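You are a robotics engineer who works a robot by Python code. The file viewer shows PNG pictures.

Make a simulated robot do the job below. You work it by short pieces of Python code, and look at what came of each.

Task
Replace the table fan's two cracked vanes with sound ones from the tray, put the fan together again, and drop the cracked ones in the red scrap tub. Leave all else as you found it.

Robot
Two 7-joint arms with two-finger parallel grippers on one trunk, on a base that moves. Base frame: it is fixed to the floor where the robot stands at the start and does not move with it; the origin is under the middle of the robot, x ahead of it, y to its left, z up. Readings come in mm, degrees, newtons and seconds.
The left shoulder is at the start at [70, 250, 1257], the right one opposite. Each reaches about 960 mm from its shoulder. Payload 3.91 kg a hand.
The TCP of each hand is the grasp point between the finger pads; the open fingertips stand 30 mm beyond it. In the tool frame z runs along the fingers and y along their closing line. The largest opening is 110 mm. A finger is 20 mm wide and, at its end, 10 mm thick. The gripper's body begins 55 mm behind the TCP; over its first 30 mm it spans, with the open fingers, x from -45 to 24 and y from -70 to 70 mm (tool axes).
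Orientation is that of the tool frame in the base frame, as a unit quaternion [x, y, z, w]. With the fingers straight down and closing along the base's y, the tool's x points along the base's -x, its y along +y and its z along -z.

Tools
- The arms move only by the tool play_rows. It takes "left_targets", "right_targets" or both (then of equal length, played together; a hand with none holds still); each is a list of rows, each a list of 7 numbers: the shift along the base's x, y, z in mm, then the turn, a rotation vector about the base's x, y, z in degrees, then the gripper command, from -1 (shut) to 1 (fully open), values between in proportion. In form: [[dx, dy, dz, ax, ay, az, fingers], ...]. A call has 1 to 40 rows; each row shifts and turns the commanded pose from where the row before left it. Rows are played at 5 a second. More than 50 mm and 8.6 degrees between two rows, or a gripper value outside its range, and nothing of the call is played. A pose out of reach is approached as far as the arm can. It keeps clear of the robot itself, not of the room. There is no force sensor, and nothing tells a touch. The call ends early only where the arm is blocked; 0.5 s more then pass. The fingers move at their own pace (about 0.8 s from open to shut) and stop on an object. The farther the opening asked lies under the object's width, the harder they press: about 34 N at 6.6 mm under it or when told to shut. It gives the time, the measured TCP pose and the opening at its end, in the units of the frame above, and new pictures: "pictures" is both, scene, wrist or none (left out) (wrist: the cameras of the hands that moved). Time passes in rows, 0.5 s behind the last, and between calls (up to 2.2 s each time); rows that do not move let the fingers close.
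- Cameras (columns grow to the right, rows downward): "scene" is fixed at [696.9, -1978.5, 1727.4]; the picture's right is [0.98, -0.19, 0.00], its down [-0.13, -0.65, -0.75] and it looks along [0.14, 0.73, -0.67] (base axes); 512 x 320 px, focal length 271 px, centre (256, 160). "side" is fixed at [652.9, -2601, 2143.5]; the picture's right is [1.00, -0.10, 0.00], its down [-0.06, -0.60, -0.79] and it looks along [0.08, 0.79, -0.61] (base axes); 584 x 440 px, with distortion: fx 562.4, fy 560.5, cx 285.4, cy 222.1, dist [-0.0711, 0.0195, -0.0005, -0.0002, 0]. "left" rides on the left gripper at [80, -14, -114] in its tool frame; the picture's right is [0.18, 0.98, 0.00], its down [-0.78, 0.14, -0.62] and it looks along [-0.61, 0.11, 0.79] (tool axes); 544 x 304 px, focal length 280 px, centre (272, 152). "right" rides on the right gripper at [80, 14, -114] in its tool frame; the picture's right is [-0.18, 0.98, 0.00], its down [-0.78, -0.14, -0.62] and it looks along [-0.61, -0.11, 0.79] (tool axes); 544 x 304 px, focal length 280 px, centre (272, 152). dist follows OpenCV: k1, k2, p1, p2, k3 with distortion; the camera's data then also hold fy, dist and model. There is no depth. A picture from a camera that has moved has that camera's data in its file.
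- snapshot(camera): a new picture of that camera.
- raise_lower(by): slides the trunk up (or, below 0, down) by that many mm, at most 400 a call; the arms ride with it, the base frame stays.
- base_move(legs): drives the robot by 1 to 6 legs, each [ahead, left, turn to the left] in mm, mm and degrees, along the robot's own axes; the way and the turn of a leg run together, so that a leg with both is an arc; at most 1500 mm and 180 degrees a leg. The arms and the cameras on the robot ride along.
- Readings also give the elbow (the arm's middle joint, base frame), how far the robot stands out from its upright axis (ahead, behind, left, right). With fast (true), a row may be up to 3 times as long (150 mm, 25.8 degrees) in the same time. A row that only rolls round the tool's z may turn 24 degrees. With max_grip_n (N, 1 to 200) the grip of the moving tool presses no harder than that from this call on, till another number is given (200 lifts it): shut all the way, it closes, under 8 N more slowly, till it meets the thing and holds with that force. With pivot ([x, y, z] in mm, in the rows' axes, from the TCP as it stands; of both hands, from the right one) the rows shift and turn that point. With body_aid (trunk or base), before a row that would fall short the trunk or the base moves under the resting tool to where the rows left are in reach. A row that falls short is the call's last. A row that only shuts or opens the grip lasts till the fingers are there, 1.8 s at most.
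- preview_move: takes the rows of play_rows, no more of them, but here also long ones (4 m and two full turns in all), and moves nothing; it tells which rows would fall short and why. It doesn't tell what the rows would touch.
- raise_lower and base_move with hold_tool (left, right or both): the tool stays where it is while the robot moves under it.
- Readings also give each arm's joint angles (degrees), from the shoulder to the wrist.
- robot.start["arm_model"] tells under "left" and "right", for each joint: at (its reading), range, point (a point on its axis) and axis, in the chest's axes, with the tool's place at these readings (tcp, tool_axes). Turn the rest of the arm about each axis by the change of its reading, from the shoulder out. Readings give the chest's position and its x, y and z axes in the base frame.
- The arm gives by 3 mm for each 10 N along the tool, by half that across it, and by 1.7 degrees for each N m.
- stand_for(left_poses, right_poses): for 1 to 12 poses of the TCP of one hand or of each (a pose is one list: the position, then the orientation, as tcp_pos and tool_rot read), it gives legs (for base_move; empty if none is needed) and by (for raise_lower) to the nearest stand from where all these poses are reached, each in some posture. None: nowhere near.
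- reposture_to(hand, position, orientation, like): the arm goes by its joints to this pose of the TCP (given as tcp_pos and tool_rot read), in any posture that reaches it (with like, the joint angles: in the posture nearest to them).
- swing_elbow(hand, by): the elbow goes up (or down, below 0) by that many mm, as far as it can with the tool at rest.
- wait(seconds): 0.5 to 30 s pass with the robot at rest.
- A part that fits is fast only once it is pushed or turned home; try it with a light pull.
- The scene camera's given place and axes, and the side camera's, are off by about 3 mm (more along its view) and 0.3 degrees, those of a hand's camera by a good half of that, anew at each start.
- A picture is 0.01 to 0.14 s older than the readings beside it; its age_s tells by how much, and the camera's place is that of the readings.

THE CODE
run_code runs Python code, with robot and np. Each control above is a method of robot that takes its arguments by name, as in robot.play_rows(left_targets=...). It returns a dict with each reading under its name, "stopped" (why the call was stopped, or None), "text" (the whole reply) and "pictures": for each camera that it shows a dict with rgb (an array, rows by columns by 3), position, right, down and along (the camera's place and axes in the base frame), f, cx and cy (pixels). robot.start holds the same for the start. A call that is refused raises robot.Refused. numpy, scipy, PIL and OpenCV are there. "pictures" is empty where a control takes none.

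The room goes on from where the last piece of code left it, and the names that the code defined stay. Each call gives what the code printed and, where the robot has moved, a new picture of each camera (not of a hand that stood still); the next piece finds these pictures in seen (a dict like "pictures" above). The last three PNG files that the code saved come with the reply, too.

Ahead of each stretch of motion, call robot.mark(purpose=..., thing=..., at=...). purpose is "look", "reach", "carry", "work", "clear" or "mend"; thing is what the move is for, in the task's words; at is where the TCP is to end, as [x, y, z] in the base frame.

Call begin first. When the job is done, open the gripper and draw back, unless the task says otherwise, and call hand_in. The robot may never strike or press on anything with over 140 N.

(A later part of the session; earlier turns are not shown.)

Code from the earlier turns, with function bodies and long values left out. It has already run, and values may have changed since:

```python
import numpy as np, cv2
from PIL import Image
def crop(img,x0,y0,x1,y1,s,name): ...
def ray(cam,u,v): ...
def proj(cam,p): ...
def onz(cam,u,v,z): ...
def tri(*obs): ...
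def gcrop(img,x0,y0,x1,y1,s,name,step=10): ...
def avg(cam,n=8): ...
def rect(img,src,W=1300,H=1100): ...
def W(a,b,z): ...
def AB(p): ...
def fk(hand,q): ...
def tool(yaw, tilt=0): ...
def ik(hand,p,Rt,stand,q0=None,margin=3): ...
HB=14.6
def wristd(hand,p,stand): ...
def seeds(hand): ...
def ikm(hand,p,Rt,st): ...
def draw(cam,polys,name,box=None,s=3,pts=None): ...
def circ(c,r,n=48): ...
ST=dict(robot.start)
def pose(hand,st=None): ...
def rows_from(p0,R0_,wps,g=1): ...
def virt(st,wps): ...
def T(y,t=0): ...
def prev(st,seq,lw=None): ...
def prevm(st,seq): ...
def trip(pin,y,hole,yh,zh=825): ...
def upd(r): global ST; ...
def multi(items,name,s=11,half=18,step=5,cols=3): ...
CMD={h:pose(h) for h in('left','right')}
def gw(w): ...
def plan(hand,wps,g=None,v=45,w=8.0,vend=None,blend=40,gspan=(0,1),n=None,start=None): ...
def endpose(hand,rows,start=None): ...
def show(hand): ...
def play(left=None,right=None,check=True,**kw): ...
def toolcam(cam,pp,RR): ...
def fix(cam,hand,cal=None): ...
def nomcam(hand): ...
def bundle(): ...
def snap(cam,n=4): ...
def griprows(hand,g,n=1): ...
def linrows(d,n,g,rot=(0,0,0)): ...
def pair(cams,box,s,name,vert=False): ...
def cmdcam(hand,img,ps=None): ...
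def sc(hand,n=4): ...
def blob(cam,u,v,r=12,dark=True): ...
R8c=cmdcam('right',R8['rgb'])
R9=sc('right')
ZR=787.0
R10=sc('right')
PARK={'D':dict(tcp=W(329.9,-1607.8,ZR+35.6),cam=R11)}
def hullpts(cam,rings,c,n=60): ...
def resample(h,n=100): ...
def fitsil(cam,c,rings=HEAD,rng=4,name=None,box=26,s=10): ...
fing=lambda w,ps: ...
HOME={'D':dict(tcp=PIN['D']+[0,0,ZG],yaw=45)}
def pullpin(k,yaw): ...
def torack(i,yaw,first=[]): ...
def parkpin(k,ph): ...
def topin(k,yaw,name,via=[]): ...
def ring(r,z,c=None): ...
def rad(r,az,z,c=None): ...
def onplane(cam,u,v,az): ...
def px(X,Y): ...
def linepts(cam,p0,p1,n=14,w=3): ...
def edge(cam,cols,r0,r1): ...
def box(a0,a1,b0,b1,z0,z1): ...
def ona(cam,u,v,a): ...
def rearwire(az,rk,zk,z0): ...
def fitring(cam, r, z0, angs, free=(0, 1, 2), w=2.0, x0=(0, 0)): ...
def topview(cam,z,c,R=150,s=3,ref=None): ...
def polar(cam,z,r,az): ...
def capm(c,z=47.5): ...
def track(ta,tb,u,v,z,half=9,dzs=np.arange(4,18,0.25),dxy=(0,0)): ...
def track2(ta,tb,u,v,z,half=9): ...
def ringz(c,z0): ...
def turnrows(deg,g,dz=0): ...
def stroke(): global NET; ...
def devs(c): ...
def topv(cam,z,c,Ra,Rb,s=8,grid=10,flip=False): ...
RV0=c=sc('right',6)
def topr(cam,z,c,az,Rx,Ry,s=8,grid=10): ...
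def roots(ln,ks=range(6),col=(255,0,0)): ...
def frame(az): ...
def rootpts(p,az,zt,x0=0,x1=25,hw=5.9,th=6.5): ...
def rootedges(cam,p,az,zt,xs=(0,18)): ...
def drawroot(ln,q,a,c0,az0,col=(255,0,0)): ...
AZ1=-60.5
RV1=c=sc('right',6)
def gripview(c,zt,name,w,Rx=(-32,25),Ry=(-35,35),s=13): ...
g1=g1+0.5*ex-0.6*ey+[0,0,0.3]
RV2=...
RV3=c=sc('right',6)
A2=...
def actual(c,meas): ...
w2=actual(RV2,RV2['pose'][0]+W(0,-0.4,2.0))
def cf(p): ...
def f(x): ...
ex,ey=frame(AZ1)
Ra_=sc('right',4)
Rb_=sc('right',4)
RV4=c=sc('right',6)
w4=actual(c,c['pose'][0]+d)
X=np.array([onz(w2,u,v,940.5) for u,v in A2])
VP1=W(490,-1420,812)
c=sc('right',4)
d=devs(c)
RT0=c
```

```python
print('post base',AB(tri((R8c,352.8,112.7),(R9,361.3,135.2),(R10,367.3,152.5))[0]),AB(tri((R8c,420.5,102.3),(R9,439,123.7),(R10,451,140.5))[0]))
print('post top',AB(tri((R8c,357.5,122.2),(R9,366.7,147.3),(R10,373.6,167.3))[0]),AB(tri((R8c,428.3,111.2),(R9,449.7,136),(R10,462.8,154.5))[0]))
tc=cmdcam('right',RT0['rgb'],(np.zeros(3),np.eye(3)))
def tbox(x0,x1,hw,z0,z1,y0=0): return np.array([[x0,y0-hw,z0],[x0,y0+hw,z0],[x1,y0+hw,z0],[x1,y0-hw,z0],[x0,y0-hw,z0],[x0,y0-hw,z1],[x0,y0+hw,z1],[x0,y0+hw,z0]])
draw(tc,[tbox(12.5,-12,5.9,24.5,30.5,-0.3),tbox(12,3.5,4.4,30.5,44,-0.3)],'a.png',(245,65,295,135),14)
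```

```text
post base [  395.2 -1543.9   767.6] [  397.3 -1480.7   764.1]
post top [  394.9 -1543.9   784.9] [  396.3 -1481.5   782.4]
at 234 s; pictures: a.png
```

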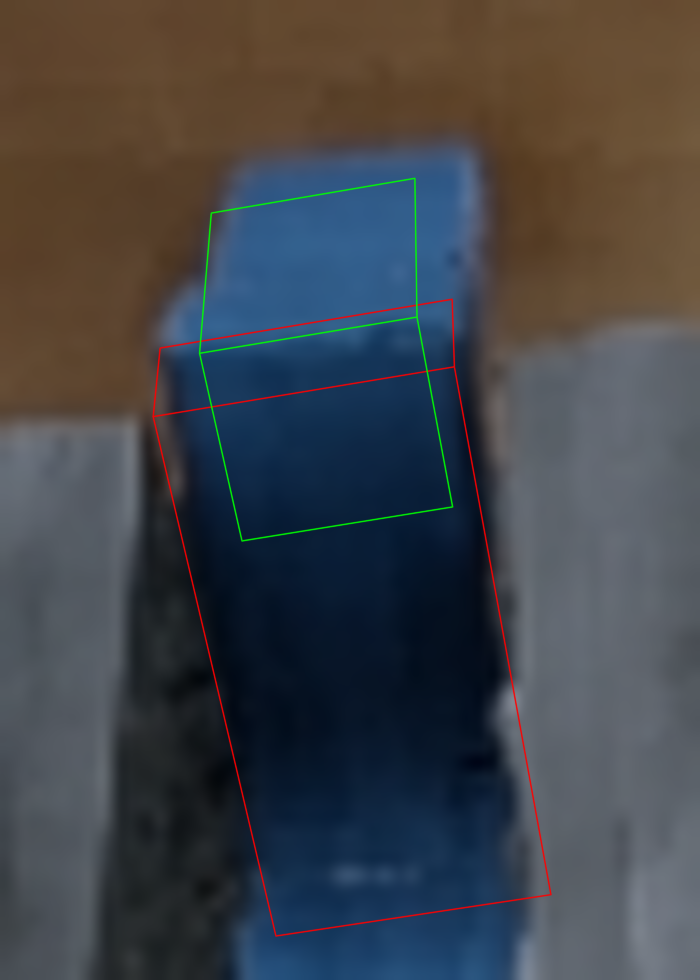

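```python
VP1=W(490,-1420,810.3)
play(right=plan('right',[(VP1,T(0))],v=7))
robot.mark(purpose='clear',thing='first cracked vane',at=(VP1+[0,0,40]).tolist())
play(right=griprows('right',gw(34))+linrows([0,0,14],1,gw(34))+linrows([0,0,26],1,gw(34)))
RT1=sc('right',4); gcrop(RT1,200,30,350,180,5,'a.png')
# root of the sound vane in slot 1: inner end near a=325.5
gv=W(325.5+13,-1422.5,ZR+30.5)
robot.mark(purpose='reach',thing='first sound vane',at=gv.tolist())
play(right=plan('right',[(W(400,-1421,865),T(0)),(gv+W(0,0,40),T(0)),(gv+[0,0,16],T(0))],g=gw(22),v=35,blend=25))
RN0=c=sc('right',6); d=devs(c); print(AB(d)); gripview(c,ZR+6-d[2],'b.png',22,Rx=(-25,40),Ry=(-28,28))
```

```text
right ab [  489.6 -1418.6   811.4] meas-cmd [-0.4  1.4  1.1] rot [-0.13, 0.1, -0.01] grip 12.3 q [84.8, 125.4, -117.2, 87.8, 94.8, -58.8, -7.4] t 235.5
right ab [  489.  -1418.5   851.5] meas-cmd [-1.   1.5  1.2] rot [-0.13, 0.1, -0.01] grip 34.5 q [81.5, 127.7, -110.6, 90.5, 95.5, -62.7, -7.3] t 236.8
right ab [  338.3 -1421.    833.3] meas-cmd [-0.2  1.5 -0.2] rot [0.0, 0.0, -0.01] grip 22.0 q [68.9, 140.8, -119.3, 102.3, 100.7, -45.6, -15.2] t 239.1
[0.2 0.4 0.3]
at 239 s; pictures: scene, right, side, a.png, b.png
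```

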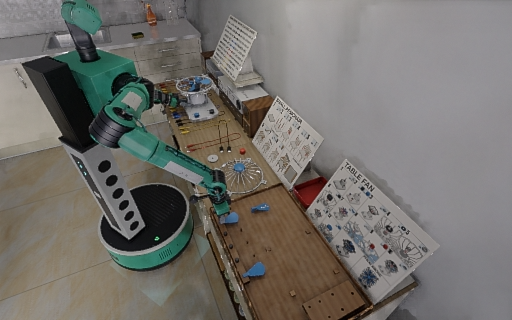

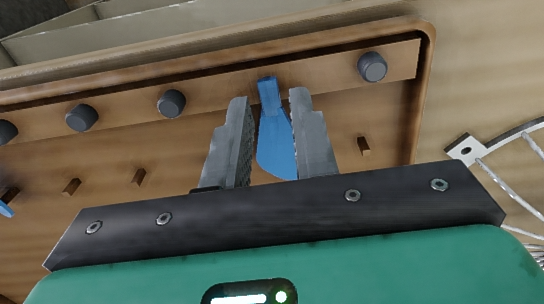

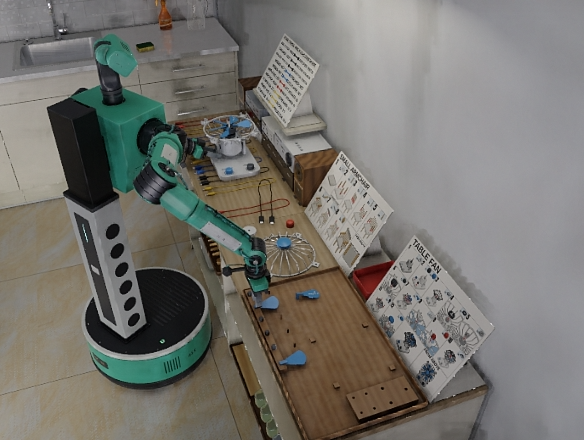

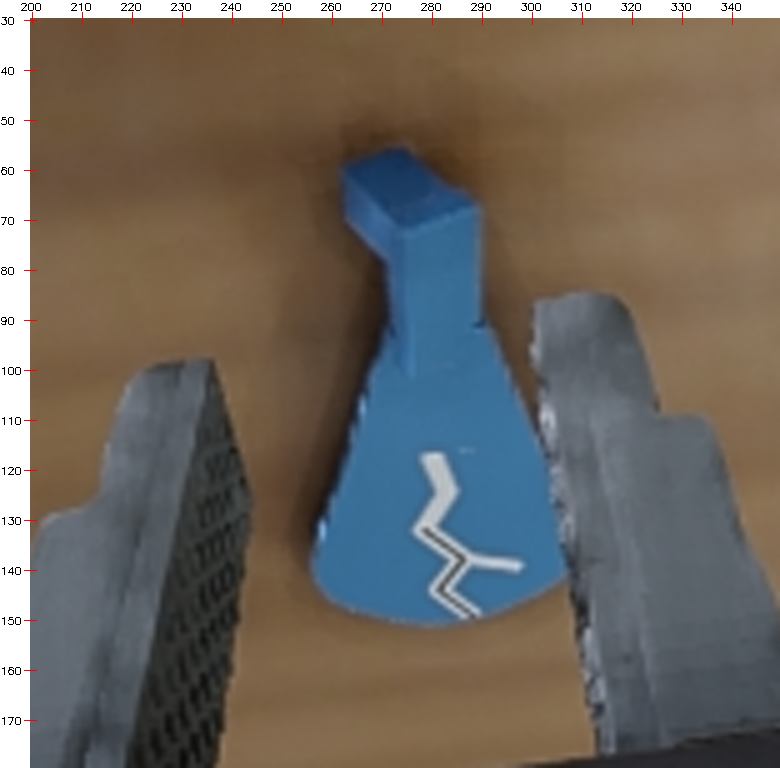

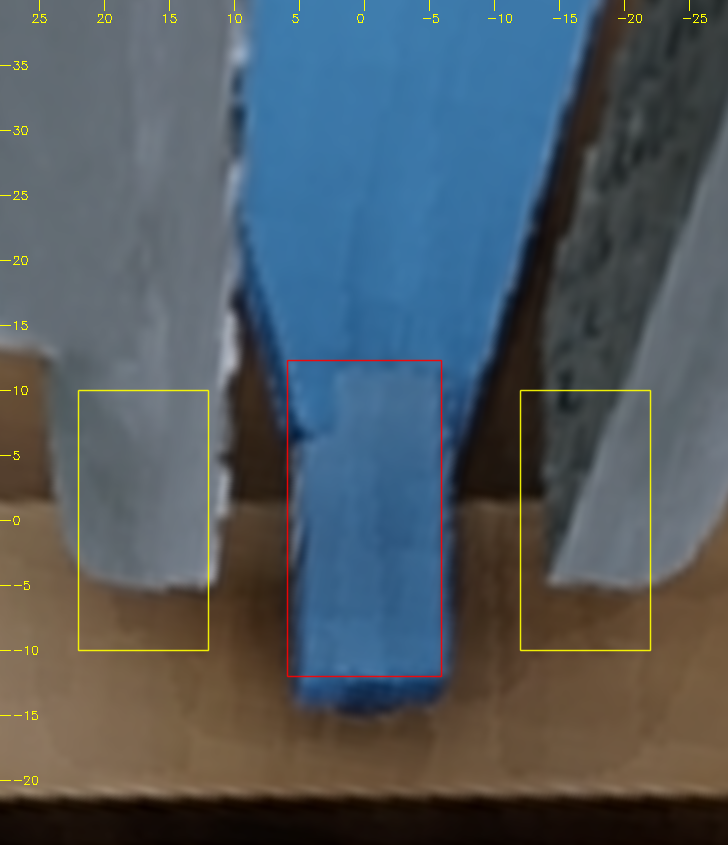

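```python
PARK['v1']=dict(tcp=VP1,cam=RT1)
gv=W(338.5-0.7,-1422.5-0.7,818.0)
play(right=plan('right',[(gv+[0,0,8],T(0)),(gv,T(0))],g=gw(19),v=7,blend=2))
c=sc('right',2); print(AB(devs(c)))
play(right=griprows('right',-1))
RN1=sc('right',4); print(AB(devs(RN1)))
robot.mark(purpose='carry',thing='first sound vane to the hub',at=HOME['v1']['tcp'].tolist())
play(right=linrows([0,0,16],4,-1)+linrows([0,0,24],2,-1))
RN2=sc('right',6); print(AB(devs(RN2)))
pair([RN1,RN2,RT0],(245,65,295,135),8,'a.png')
```

```text
right ab [  336.9 -1422.2   818. ] meas-cmd [-0.9  1.   0. ] rot [-0.1, -0.13, 0.1] grip 18.8 q [66.9, 138.2, -122.1, 101.4, 102.6, -40.8, -15.6] t 240.8
[-0.8  1.3 -0.5]
right ab [  337.  -1422.3   817.9] meas-cmd [-0.8  0.9 -0.1] rot [-0.11, -0.01, 0.1] grip 11.1 q [66.9, 138.1, -122.1, 101.4, 102.6, -40.9, -15.5] t 241.4
[-0.7  1.3 -0.5]
right ab [  336.8 -1422.3   857.1] meas-cmd [-1.   0.9 -0.9] rot [-0.11, -0.01, 0.1] grip 11.1 q [60.8, 140.2, -116.9, 103.5, 107.8, -41.9, -18.3] t 243.0
[-0.7  1.3 -0.8]
at 243 s; pictures: scene, right, side, a.png
```

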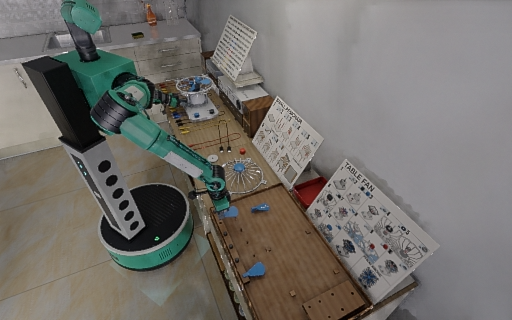

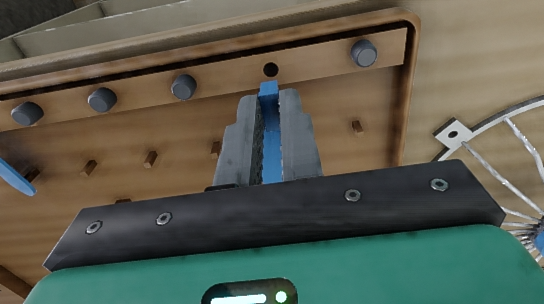

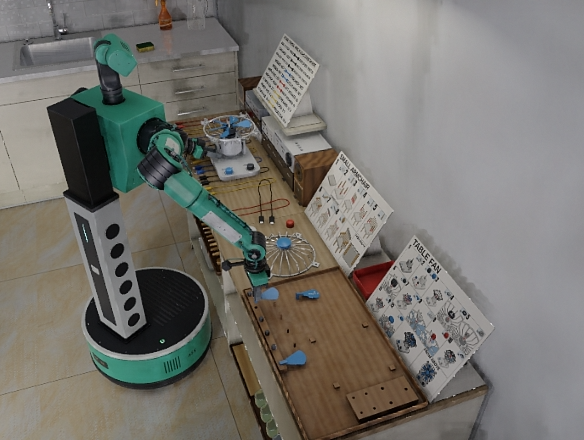

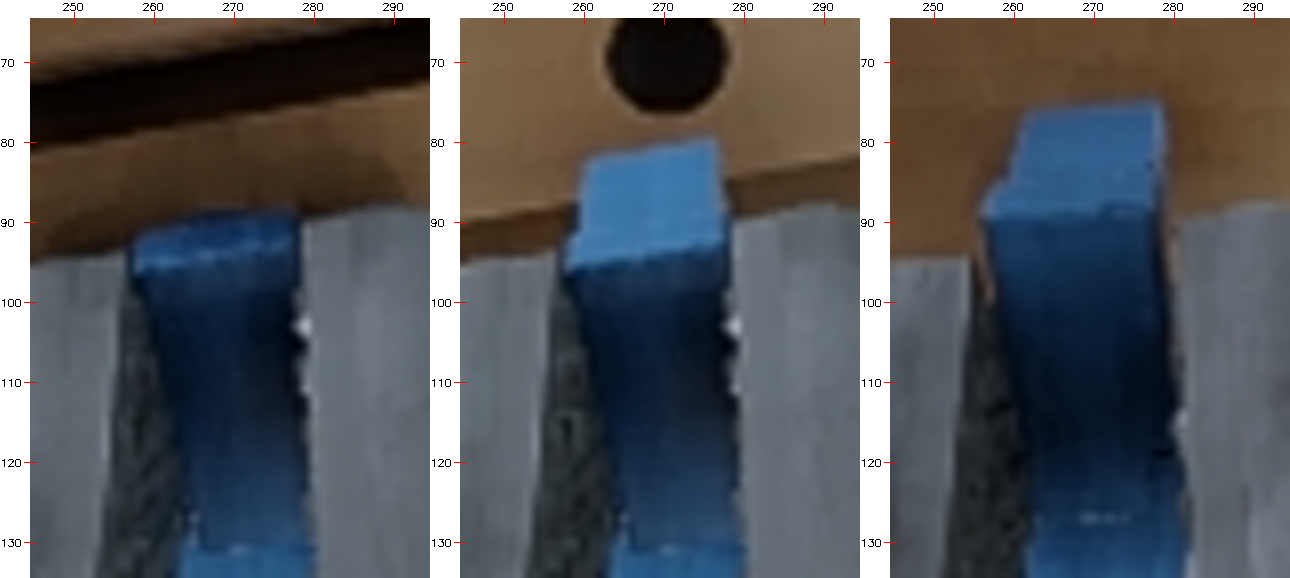

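```python
TCAM=cmdcam('right',None,(np.zeros(3),np.eye(3)))
def onx(cam,u,v,x): o,d=ray(cam,u,v); return o+d*(x-o[0])/d[0]
for z in(24,24.5,25): 
    a,b_,e=onz(TCAM,258,96,z),onz(TCAM,277.7,93,z),onz(TCAM,271,131,z); x=(a[0]+b_[0])/2
    print(z,a,b_,e,'tip',onx(TCAM,260.3,82.3,x),onx(TCAM,276.5,79.3,x))
multi([(RV4,271,65),(Ra_,272,73),(RN2,268,88)],'a.png',14,15,5,3)
hp=[(264.2,60.3),(277.3,58.2),(278.7,70.5),(264.3,72.3)]
H=np.array([onz(w4,u,v,934.5) for u,v in hp]); ex,ey=frame(AZ1); hc1=H.mean(0); print(AB(hc1),np.round([[(h-hc1)@ex,(h-hc1)@ey] for h in H],1).tolist(),'r',np.linalg.norm((hc1-W(521.7,-448.5,0))[:2]))
```

```text
24 [11.5 -5.  24. ] [11.3  5.8 24. ] [-12.1  -2.1  24. ] tip [11.4 -4.3 41.5] [11.4  5.4 41.8]
24.5 [11.2 -5.1 24.5] [11.1  5.8 24.5] [-12.5  -2.2  24.5] tip [11.2 -4.4 42. ] [11.2  5.4 42.4]
25 [11.  -5.1 25. ] [10.9  5.7 25. ] [-12.8  -2.2  25. ] tip [10.9 -4.4 42.6] [10.9  5.3 43. ]
[ 532.7 -466.3  934.5] [[-4.3, -3.9], [-4.1, 4.9], [4.4, 4.5], [3.9, -5.5]] r 20.983596829682387
at 243 s; pictures: a.png
```

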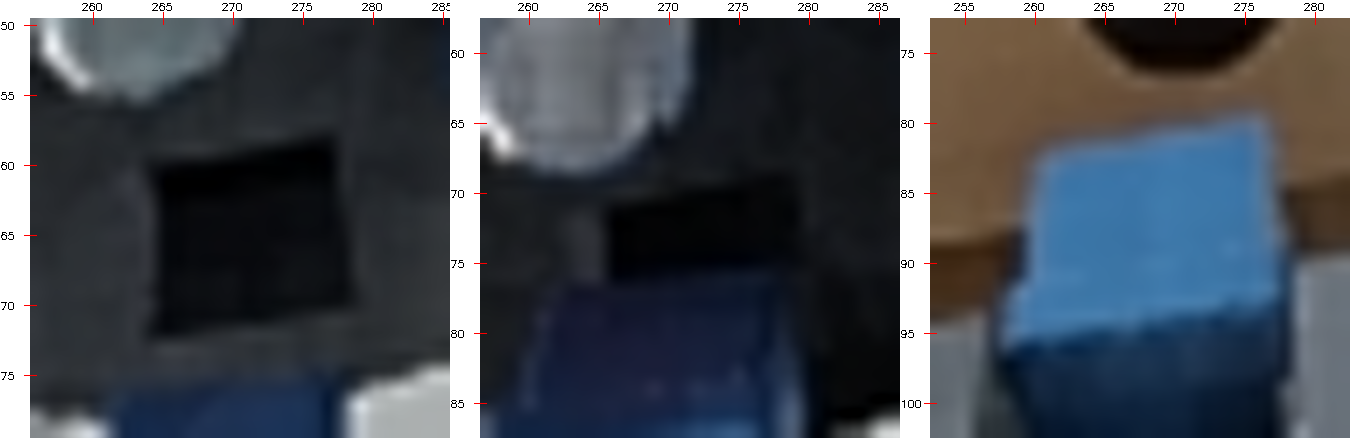

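```python
AZ1=-59.5; ex,ey=frame(AZ1); PEG=np.array([6.3,0.5,42.2])
t1=np.r_[hc1[:2],0]+PEG[0]*ex-PEG[1]*ey
play(right=plan('right',[(CMD['right'][0]+W(25,15,55),T(0)),(W(520,-1200,965),T(-15)),(W(570,-950,1020),T(-32)),(W(565,-720,1050),T(-50)),(t1+W(3,-30,1050),T(AZ1)),(t1+[0,0,1030],T(AZ1)),(t1+[0,0,996],T(AZ1))],blend=45,v=42))
RI0=c=sc('right',8); d=devs(c); print(AB(d))
def bright(im,gain=2.2): return np.clip(255*(im/255.)**0.6*1.25,0,255).astype(np.uint8)
def seatview(c,zt,peg,name,Rx=(-38,8),Ry=(-28,28),s=18):
    p,Rm=c['pose']; az=np.degrees(np.arctan2(-Rm[1,0],-Rm[0,0]))-HB
    cb=dict(c); cb['rgb']=bright(c['rgb']); im,ln=topr(cb,zt,np.r_[p[:2],0],az,Rx,Ry,s=s,grid=5)
    q=[(-peg[0]+a,peg[1]+b) for a,b in[(-4.9,-4.9),(4.9,-4.9),(4.9,4.9),(-4.9,4.9),(-4.9,-4.9)]]
    for a,b in zip(q,q[1:]): ln(a,b,(255,0,0))
    Image.fromarray(im).save(name)
seatview(c,934.5-d[2],PEG,'a.png')
pair([RN2,c],(245,65,295,135),8,'b.png')
```

```text
right ab [ 535.  -470.8  995.4] meas-cmd [-0.5  1.3 -0.6] rot [0.09, 0.21, -0.13] grip 11.1 q [82.9, 17.9, -79.3, 84.7, 82.4, -97.5, 157.4] t 250.8
[ 1.   1.1 -0.9]
at 251 s; pictures: scene, right, side, a.png, b.png
```

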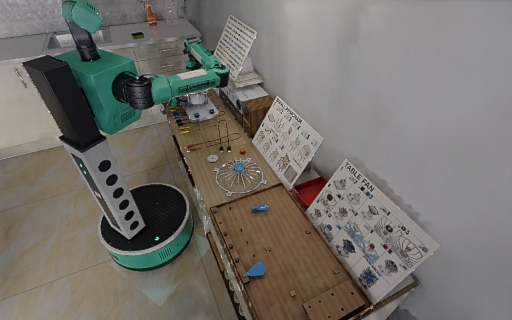

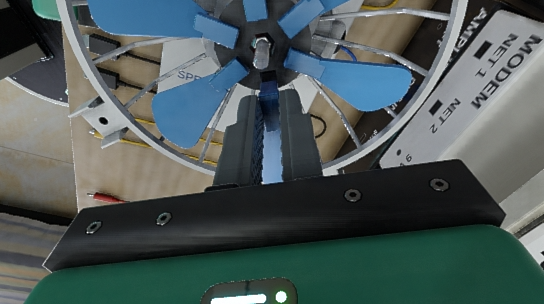

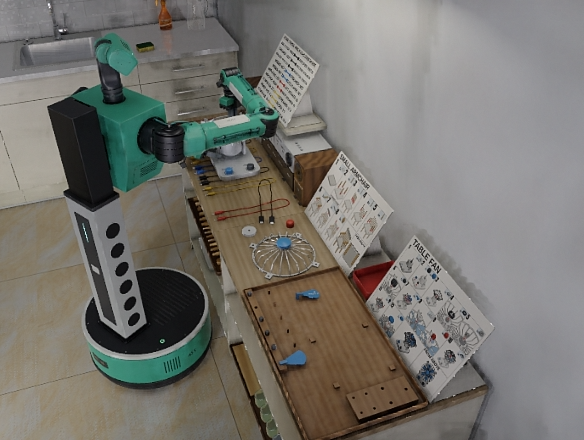

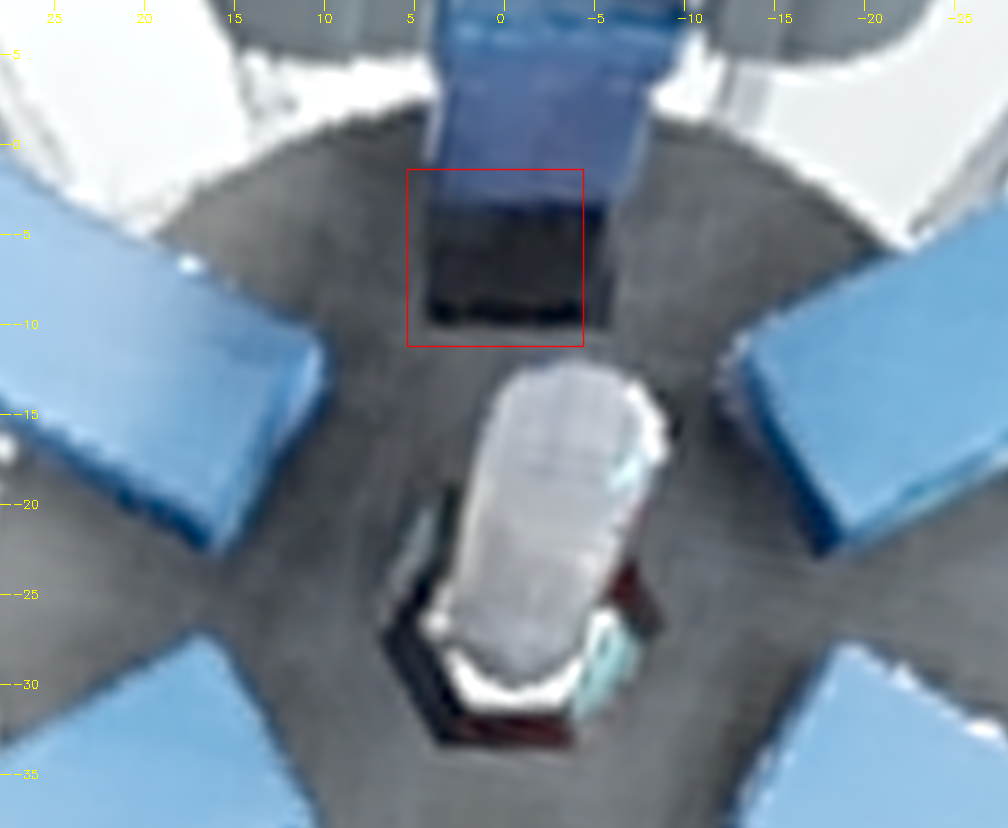

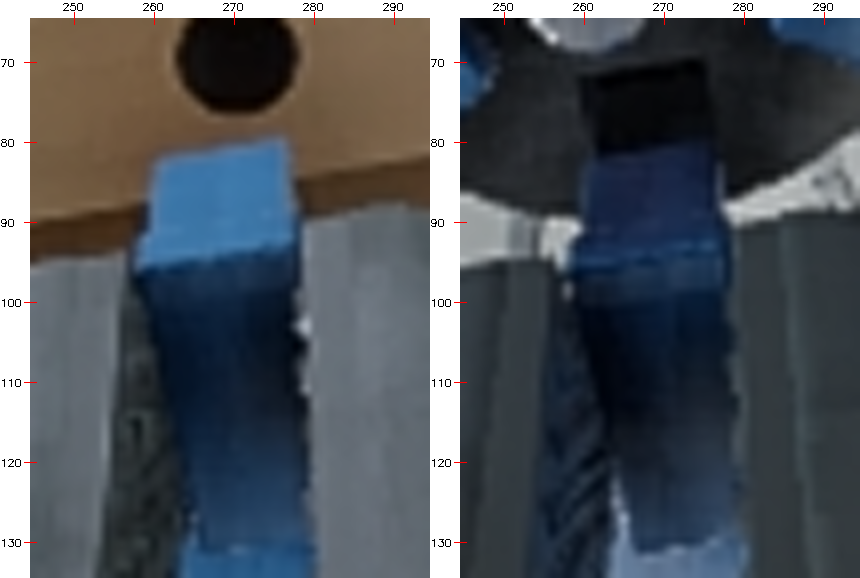

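```python
t1=t1+1.3*ex-0.8*ey
play(right=plan('right',[(t1+[0,0,980.5],T(AZ1))],v=8))
RI1=c=sc('right',8); d=devs(c); print(AB(d))
seatview(c,934.5-d[2],PEG,'a.png')
```

```text
right ab [ 535.  -470.3  980.4] meas-cmd [-0.4  3.3 -0.1] rot [0.34, 0.23, -0.02] grip 11.1 q [81.7, 18.1, -79.7, 85.1, 81.2, -96.3, 157.4] t 252.1
[0.3 3.2 0. ]
at 252 s; pictures: scene, right, side, a.png
```

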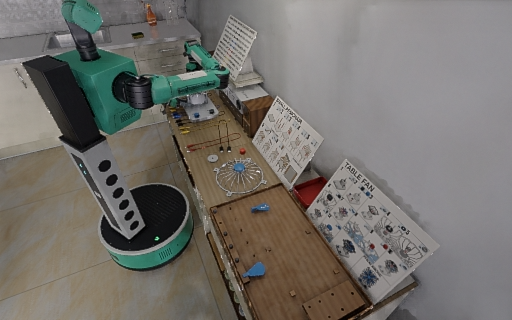

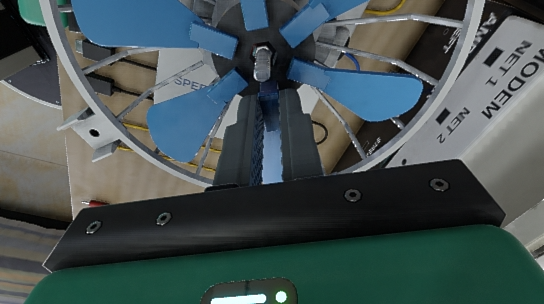

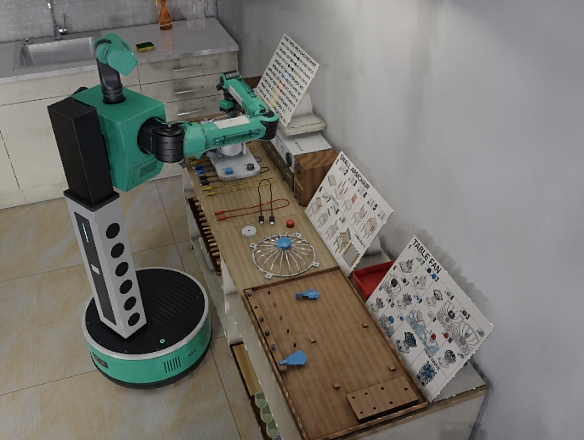

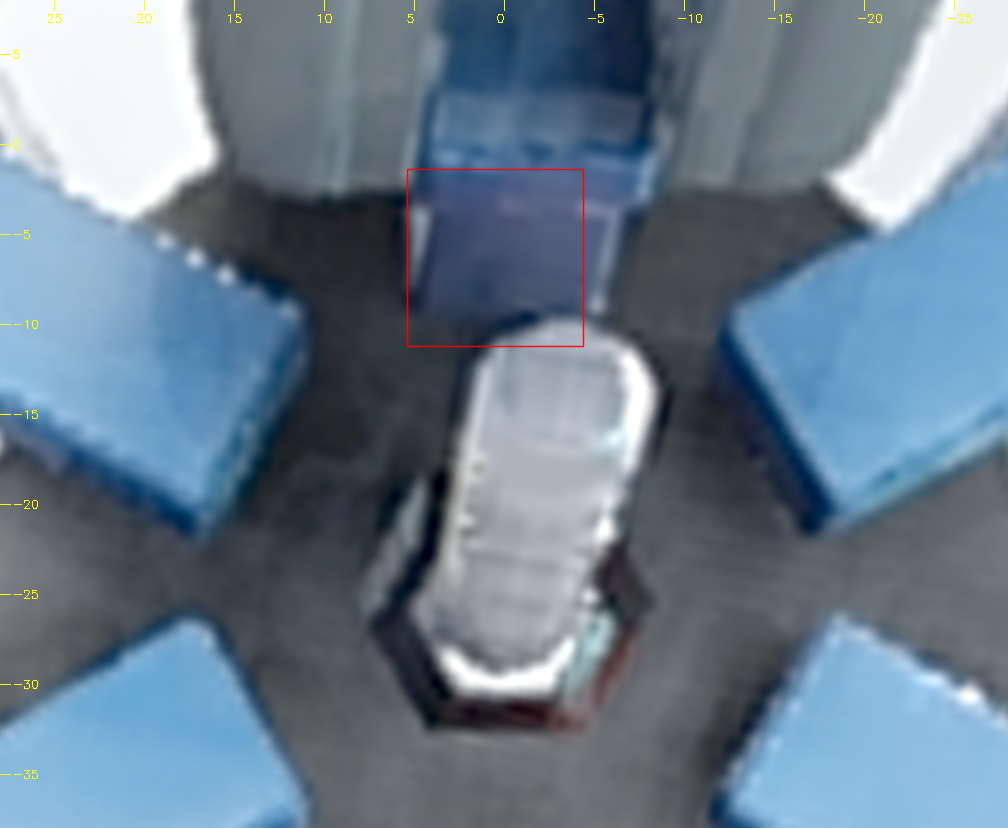

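```python
r=upd(robot.wait(seconds=0.7)); show('right'); show('left'); print(ST['chest position'],ST['robot x, y, heading'],ST['trunk travel left (down, up)'])
RI2=c=sc('right',8); d=devs(c); print(AB(d))
seatview(c,934.5-d[2],PEG,'a.png')
```

```text
right ab [ 535.1 -470.3  980.1] meas-cmd [-0.3  3.3 -0.4] rot [0.34, 0.23, -0.02] grip 11.1 q [81.6, 18.1, -79.7, 85.0, 81.2, -96.3, 157.4] t 252.8
left ab [ 439.9 -448.7  815.7] meas-cmd [-0.1  0.1  2.2] rot [0.07, -0.61, 0.17] grip 36.0 q [20.3, 30.4, -53.4, 113.1, -1.1, -42.6, 39.5] t 252.8
[190.0, -755.7, 1184.0] [185.9, -757.9, 46.7] [-617.0, 323.0]
[ 0.3  3.2 -0.3]
at 253 s; pictures: scene, side, a.png
```

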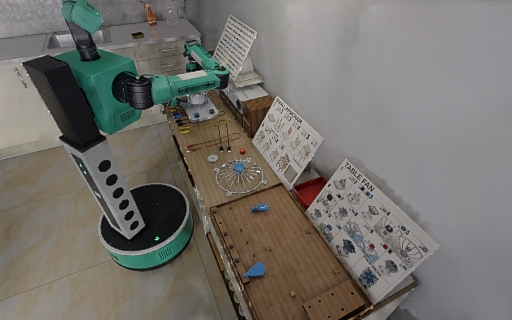

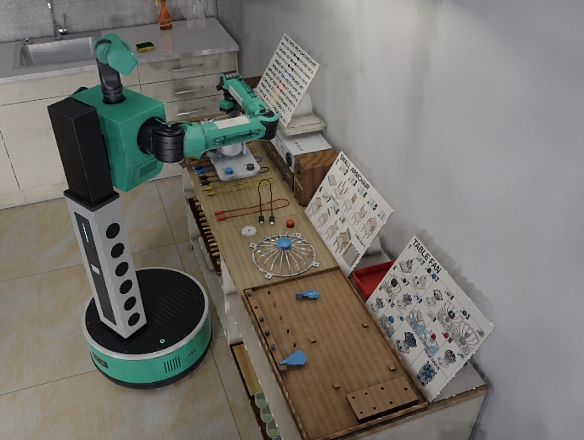

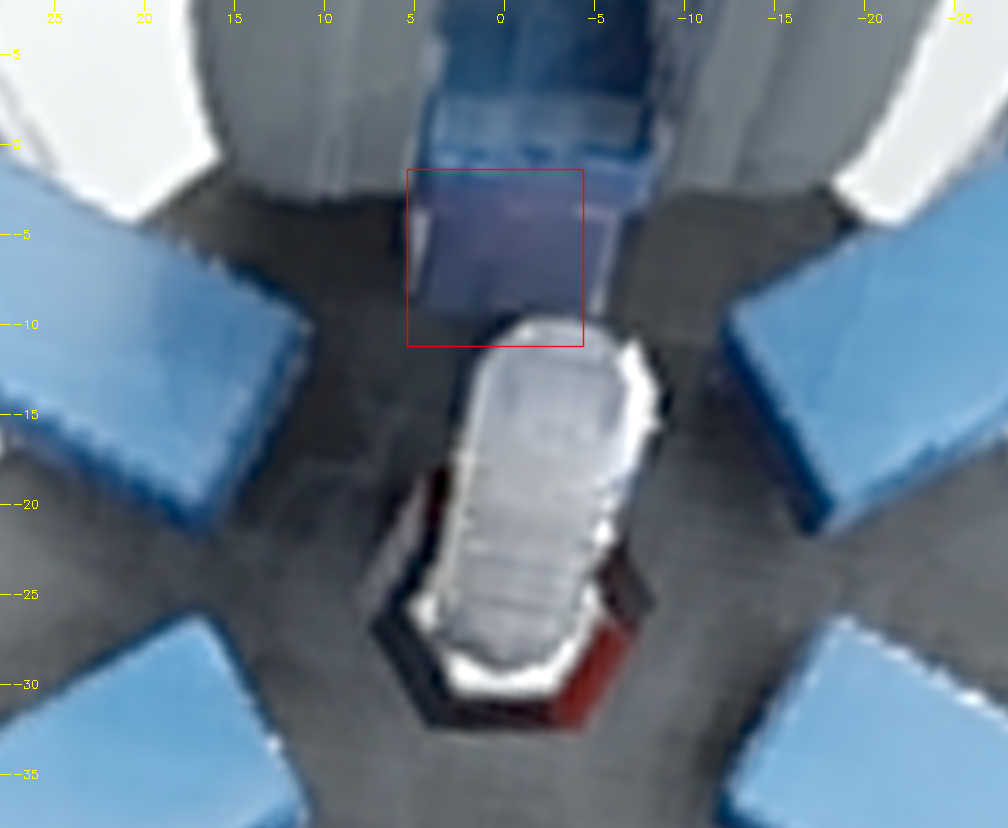

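```python
t1=t1+2.4*ex-0.6*ey
play(right=plan('right',[(t1+[0,0,979.5],T(AZ1))],v=3))
RI3=c=sc('right',8); d=devs(c); print(AB(d))
seatview(c,934.5-d[2],PEG,'a.png')
```

```text
right ab [ 534.  -471.3  980.7] meas-cmd [-2.1  4.6  1.2] rot [0.75, 0.31, -0.02] grip 11.1 q [81.5, 18.5, -79.5, 85.6, 81.1, -96.0, 157.4] t 253.5
[-1.4  3.5  1.8]
at 254 s; pictures: scene, side, a.png
```

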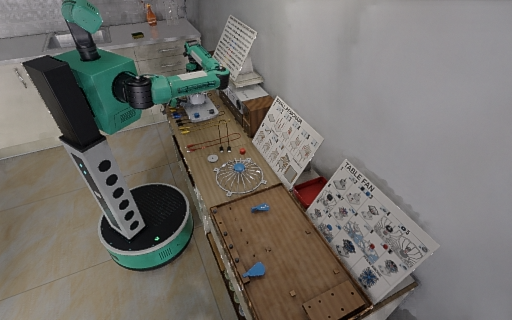

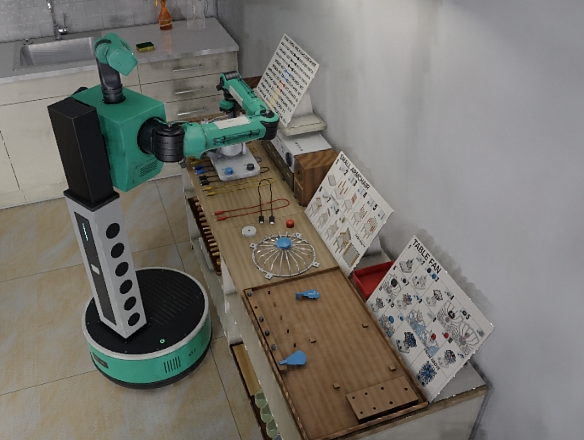

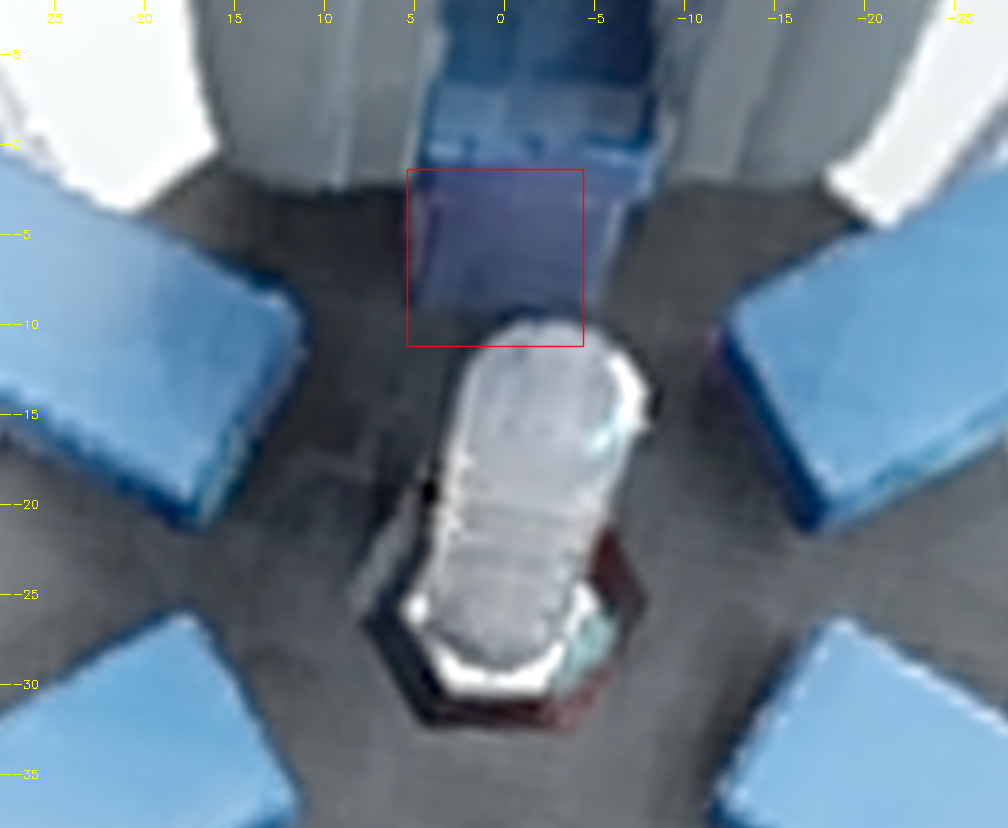

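```python
import inspect
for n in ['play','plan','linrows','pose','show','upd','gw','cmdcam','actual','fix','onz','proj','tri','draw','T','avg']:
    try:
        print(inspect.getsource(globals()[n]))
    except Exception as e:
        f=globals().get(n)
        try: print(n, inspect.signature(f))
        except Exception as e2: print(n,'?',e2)
c=sc('right',6); RJ0=c
Image.fromarray(cv2.resize(bright(c['rgb']),None,fx=2,fy=2,interpolation=cv2.INTER_CUBIC)).save('a.png')
gcrop(bright(c['rgb']),210,40,330,150,8,'b.png')
l=sc('left',4); Image.fromarray(cv2.resize(l['rgb'],None,fx=2,fy=2,interpolation=cv2.INTER_CUBIC)).save('c.png')
show('right')
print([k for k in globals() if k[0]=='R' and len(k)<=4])
```

```text
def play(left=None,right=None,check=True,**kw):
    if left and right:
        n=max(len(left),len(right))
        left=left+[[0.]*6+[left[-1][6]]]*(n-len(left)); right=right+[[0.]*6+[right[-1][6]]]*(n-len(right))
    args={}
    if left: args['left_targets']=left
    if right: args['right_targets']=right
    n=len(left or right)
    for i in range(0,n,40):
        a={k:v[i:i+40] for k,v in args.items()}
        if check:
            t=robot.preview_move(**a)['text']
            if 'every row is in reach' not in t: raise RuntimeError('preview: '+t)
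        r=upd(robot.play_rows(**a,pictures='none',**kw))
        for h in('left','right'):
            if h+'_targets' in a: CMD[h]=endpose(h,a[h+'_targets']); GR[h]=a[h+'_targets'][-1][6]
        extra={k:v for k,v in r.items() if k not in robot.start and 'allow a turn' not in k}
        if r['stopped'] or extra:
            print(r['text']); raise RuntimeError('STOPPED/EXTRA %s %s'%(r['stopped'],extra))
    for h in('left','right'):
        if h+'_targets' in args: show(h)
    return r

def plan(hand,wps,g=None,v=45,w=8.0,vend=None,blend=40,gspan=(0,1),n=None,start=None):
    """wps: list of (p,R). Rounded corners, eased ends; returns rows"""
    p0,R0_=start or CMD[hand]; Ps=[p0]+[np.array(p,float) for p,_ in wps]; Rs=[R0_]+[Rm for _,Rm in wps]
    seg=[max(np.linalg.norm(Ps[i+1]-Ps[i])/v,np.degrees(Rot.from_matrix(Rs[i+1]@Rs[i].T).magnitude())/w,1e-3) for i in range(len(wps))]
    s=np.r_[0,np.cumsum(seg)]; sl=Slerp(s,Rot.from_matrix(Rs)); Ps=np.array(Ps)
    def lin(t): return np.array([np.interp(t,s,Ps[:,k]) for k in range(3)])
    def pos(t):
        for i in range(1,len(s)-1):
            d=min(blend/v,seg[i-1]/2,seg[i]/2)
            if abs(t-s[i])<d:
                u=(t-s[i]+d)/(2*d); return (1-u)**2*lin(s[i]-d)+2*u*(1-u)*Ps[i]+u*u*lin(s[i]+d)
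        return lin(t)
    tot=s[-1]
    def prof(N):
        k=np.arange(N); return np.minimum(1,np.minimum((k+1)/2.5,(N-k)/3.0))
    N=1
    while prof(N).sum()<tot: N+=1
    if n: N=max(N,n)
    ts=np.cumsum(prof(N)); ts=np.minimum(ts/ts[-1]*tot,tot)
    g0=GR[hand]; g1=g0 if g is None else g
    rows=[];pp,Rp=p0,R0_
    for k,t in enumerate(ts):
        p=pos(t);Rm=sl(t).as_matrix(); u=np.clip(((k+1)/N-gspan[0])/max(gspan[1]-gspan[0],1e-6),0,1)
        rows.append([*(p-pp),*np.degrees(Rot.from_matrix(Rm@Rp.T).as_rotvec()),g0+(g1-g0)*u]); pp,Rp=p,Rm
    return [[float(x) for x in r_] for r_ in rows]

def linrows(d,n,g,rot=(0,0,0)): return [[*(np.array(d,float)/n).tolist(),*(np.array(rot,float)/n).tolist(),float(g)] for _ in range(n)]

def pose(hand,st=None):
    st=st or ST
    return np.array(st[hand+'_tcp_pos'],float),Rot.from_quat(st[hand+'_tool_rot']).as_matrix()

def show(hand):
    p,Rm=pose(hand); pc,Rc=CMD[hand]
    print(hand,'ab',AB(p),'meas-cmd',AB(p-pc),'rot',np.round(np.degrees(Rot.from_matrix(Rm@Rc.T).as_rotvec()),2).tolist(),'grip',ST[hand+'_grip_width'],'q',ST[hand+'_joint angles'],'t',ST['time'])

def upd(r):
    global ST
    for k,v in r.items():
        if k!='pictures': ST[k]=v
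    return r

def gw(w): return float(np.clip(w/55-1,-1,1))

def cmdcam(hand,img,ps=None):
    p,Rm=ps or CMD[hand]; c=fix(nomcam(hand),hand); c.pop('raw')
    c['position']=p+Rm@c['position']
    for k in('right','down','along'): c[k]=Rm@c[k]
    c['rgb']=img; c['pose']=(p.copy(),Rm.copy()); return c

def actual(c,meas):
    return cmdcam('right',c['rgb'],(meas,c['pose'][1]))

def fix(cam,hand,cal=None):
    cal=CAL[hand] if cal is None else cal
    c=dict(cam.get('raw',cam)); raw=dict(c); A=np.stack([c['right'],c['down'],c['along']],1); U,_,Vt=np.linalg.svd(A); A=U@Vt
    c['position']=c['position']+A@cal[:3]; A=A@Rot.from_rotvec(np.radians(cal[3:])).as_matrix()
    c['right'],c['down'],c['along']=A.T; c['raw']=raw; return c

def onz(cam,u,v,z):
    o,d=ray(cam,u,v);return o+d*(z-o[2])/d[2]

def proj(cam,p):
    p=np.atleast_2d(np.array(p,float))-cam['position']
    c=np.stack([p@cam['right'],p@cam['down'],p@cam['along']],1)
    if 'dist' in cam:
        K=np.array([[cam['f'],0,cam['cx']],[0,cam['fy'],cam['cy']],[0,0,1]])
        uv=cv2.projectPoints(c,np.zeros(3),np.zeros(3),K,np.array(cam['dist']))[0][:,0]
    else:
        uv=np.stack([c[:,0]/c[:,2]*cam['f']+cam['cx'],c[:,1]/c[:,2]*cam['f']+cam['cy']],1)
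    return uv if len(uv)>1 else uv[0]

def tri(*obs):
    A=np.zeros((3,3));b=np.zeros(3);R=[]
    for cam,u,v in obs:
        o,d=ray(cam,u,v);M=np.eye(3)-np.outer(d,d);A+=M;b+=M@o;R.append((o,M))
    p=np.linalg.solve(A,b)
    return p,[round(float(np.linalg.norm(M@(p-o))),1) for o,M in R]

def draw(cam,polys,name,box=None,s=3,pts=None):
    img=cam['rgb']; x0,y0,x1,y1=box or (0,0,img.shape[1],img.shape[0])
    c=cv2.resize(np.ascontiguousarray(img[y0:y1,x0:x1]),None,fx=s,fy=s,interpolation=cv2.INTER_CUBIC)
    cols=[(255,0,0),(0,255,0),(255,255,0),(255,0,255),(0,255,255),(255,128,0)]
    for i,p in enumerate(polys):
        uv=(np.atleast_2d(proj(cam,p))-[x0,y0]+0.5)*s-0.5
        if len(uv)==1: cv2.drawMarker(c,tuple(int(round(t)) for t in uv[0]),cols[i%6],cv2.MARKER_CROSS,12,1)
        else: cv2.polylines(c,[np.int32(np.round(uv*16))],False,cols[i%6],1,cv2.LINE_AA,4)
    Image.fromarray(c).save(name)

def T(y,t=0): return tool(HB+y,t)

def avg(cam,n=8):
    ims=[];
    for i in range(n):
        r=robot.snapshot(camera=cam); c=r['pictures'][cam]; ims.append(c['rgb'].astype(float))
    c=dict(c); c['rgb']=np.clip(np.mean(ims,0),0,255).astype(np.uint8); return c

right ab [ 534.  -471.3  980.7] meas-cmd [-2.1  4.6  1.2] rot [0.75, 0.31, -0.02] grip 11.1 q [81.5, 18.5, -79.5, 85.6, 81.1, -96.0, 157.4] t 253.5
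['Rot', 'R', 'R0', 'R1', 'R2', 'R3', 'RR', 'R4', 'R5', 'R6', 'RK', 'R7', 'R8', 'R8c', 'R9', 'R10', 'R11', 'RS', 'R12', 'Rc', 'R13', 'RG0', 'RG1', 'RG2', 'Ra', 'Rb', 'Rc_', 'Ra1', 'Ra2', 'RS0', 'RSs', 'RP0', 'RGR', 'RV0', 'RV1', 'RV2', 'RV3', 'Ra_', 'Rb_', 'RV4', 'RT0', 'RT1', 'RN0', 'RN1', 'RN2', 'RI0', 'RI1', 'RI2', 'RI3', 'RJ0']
at 254 s; pictures: a.png, b.png, c.png
```

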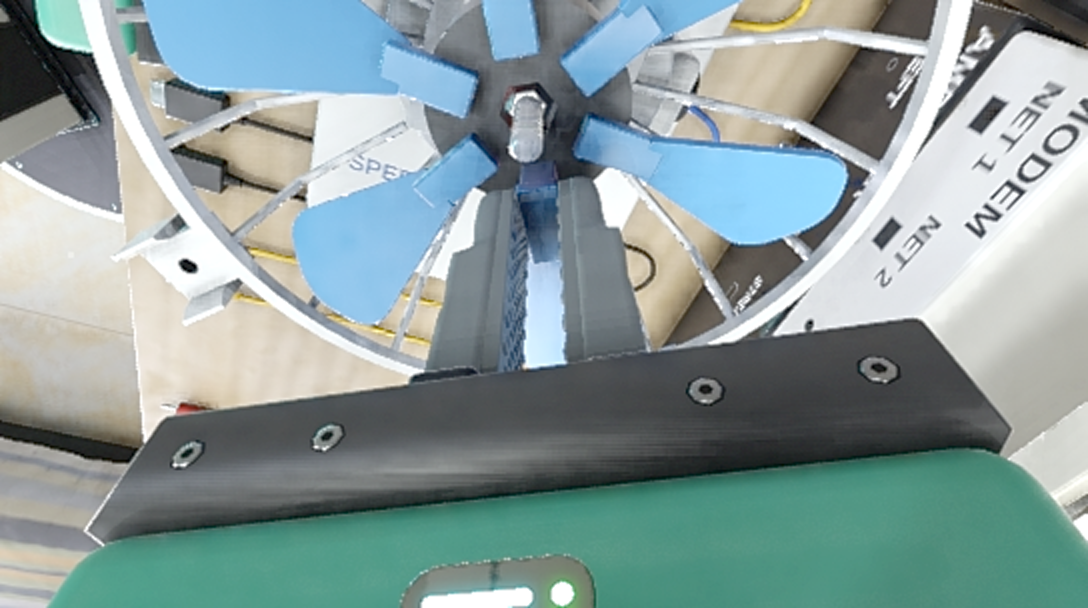

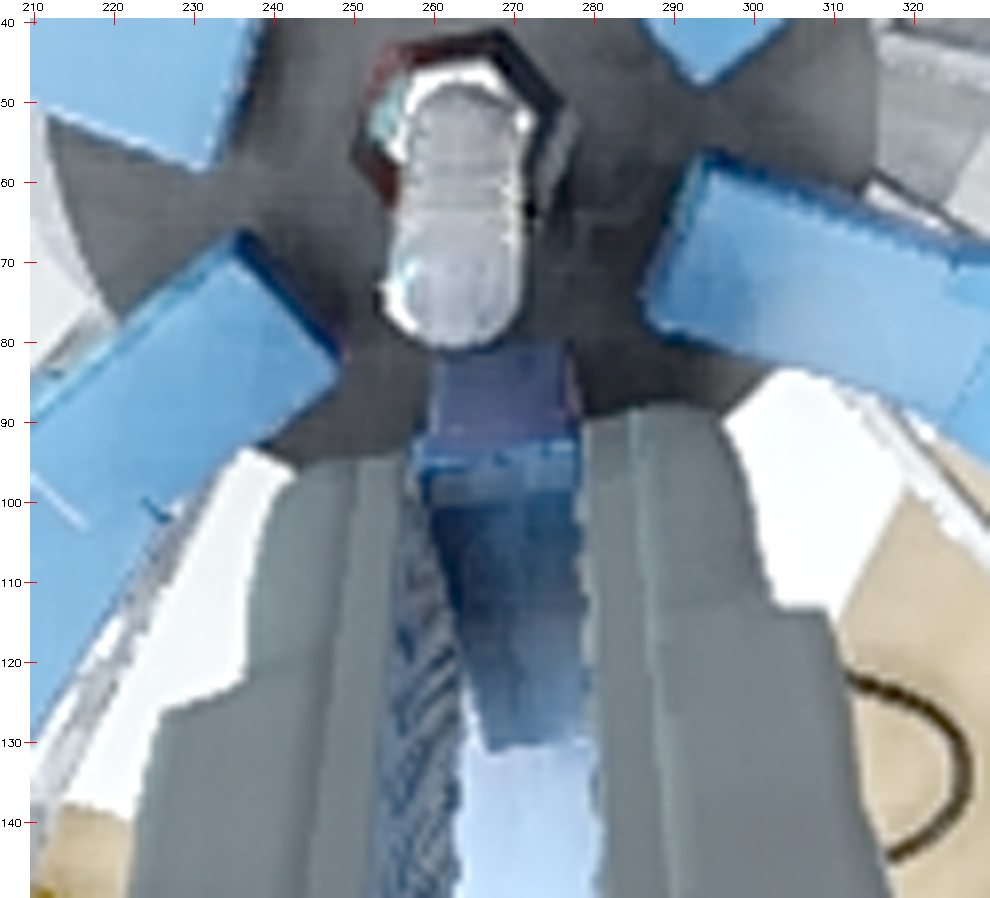

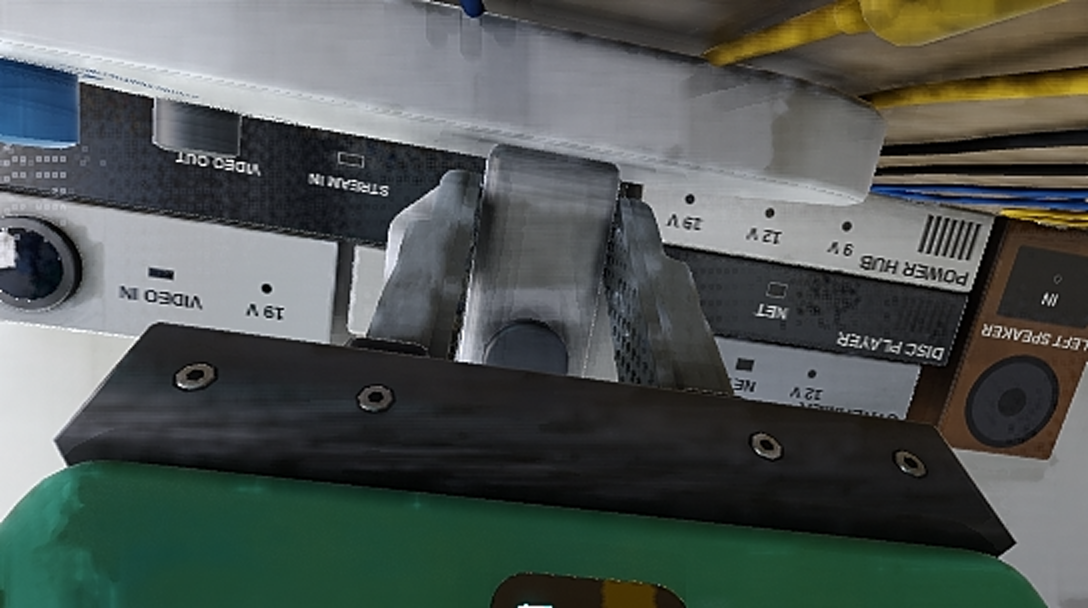

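```python
for n in ['RV0','RV1','RV2','RV3','RV4','RN1','RN2','RI0','RI1','RI2','RI3','RJ0']:
    c=globals()[n]; print(n,np.round(AB(c['pose'][0]),1),'meas cam - cmd cam',np.round(AB(c['meas']['position']-c['position']),1))
def br(c):
    d=dict(c); d['rgb']=bright(c['rgb']); return d
pair([br(RI0),br(RI1),br(RJ0)],(225,15,310,125),5,'a.png')
pair([br(RV0),br(RV1),br(RV2)],(225,15,310,125),5,'b.png')
pair([br(RV3),br(RV4),br(RN2)],(225,15,310,125),5,'c.png')
```

```text
RV0 [ 536.7 -473.2  990.4] meas cam - cmd cam [ 0.3  1.3 -0.2]
RV1 [ 536.5 -474.7  970.9] meas cam - cmd cam [ 0.2  0.3 -0.6]
RV2 [ 536.3 -475.5  962.7] meas cam - cmd cam [ 2.9 -1.3  1.1]
RV3 [ 536.3 -475.5 1002.7] meas cam - cmd cam [ 0.8  0.1 -0.9]
RV4 [ 535.7 -475.8 1005.7] meas cam - cmd cam [1.2 0.4 0.2]
RN1 [  337.8 -1423.2   818. ] meas cam - cmd cam [-0.5  1.6 -1. ]
RN2 [  337.8 -1423.2   858. ] meas cam - cmd cam [-0.3  1.6 -0.7]
RI0 [ 535.5 -472.   996. ] meas cam - cmd cam [ 2.4  1.  -1.2]
RI1 [ 535.5 -473.6  980.5] meas cam - cmd cam [1.  3.  0.2]
RI2 [ 535.5 -473.6  980.5] meas cam - cmd cam [ 1.   3.  -0.2]
RI3 [ 536.2 -475.9  979.5] meas cam - cmd cam [-0.7  2.4  2.4]
RJ0 [ 536.2 -475.9  979.5] meas cam - cmd cam [-0.7  2.4  2.4]
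at 254 s; pictures: a.png, b.png, c.png
```

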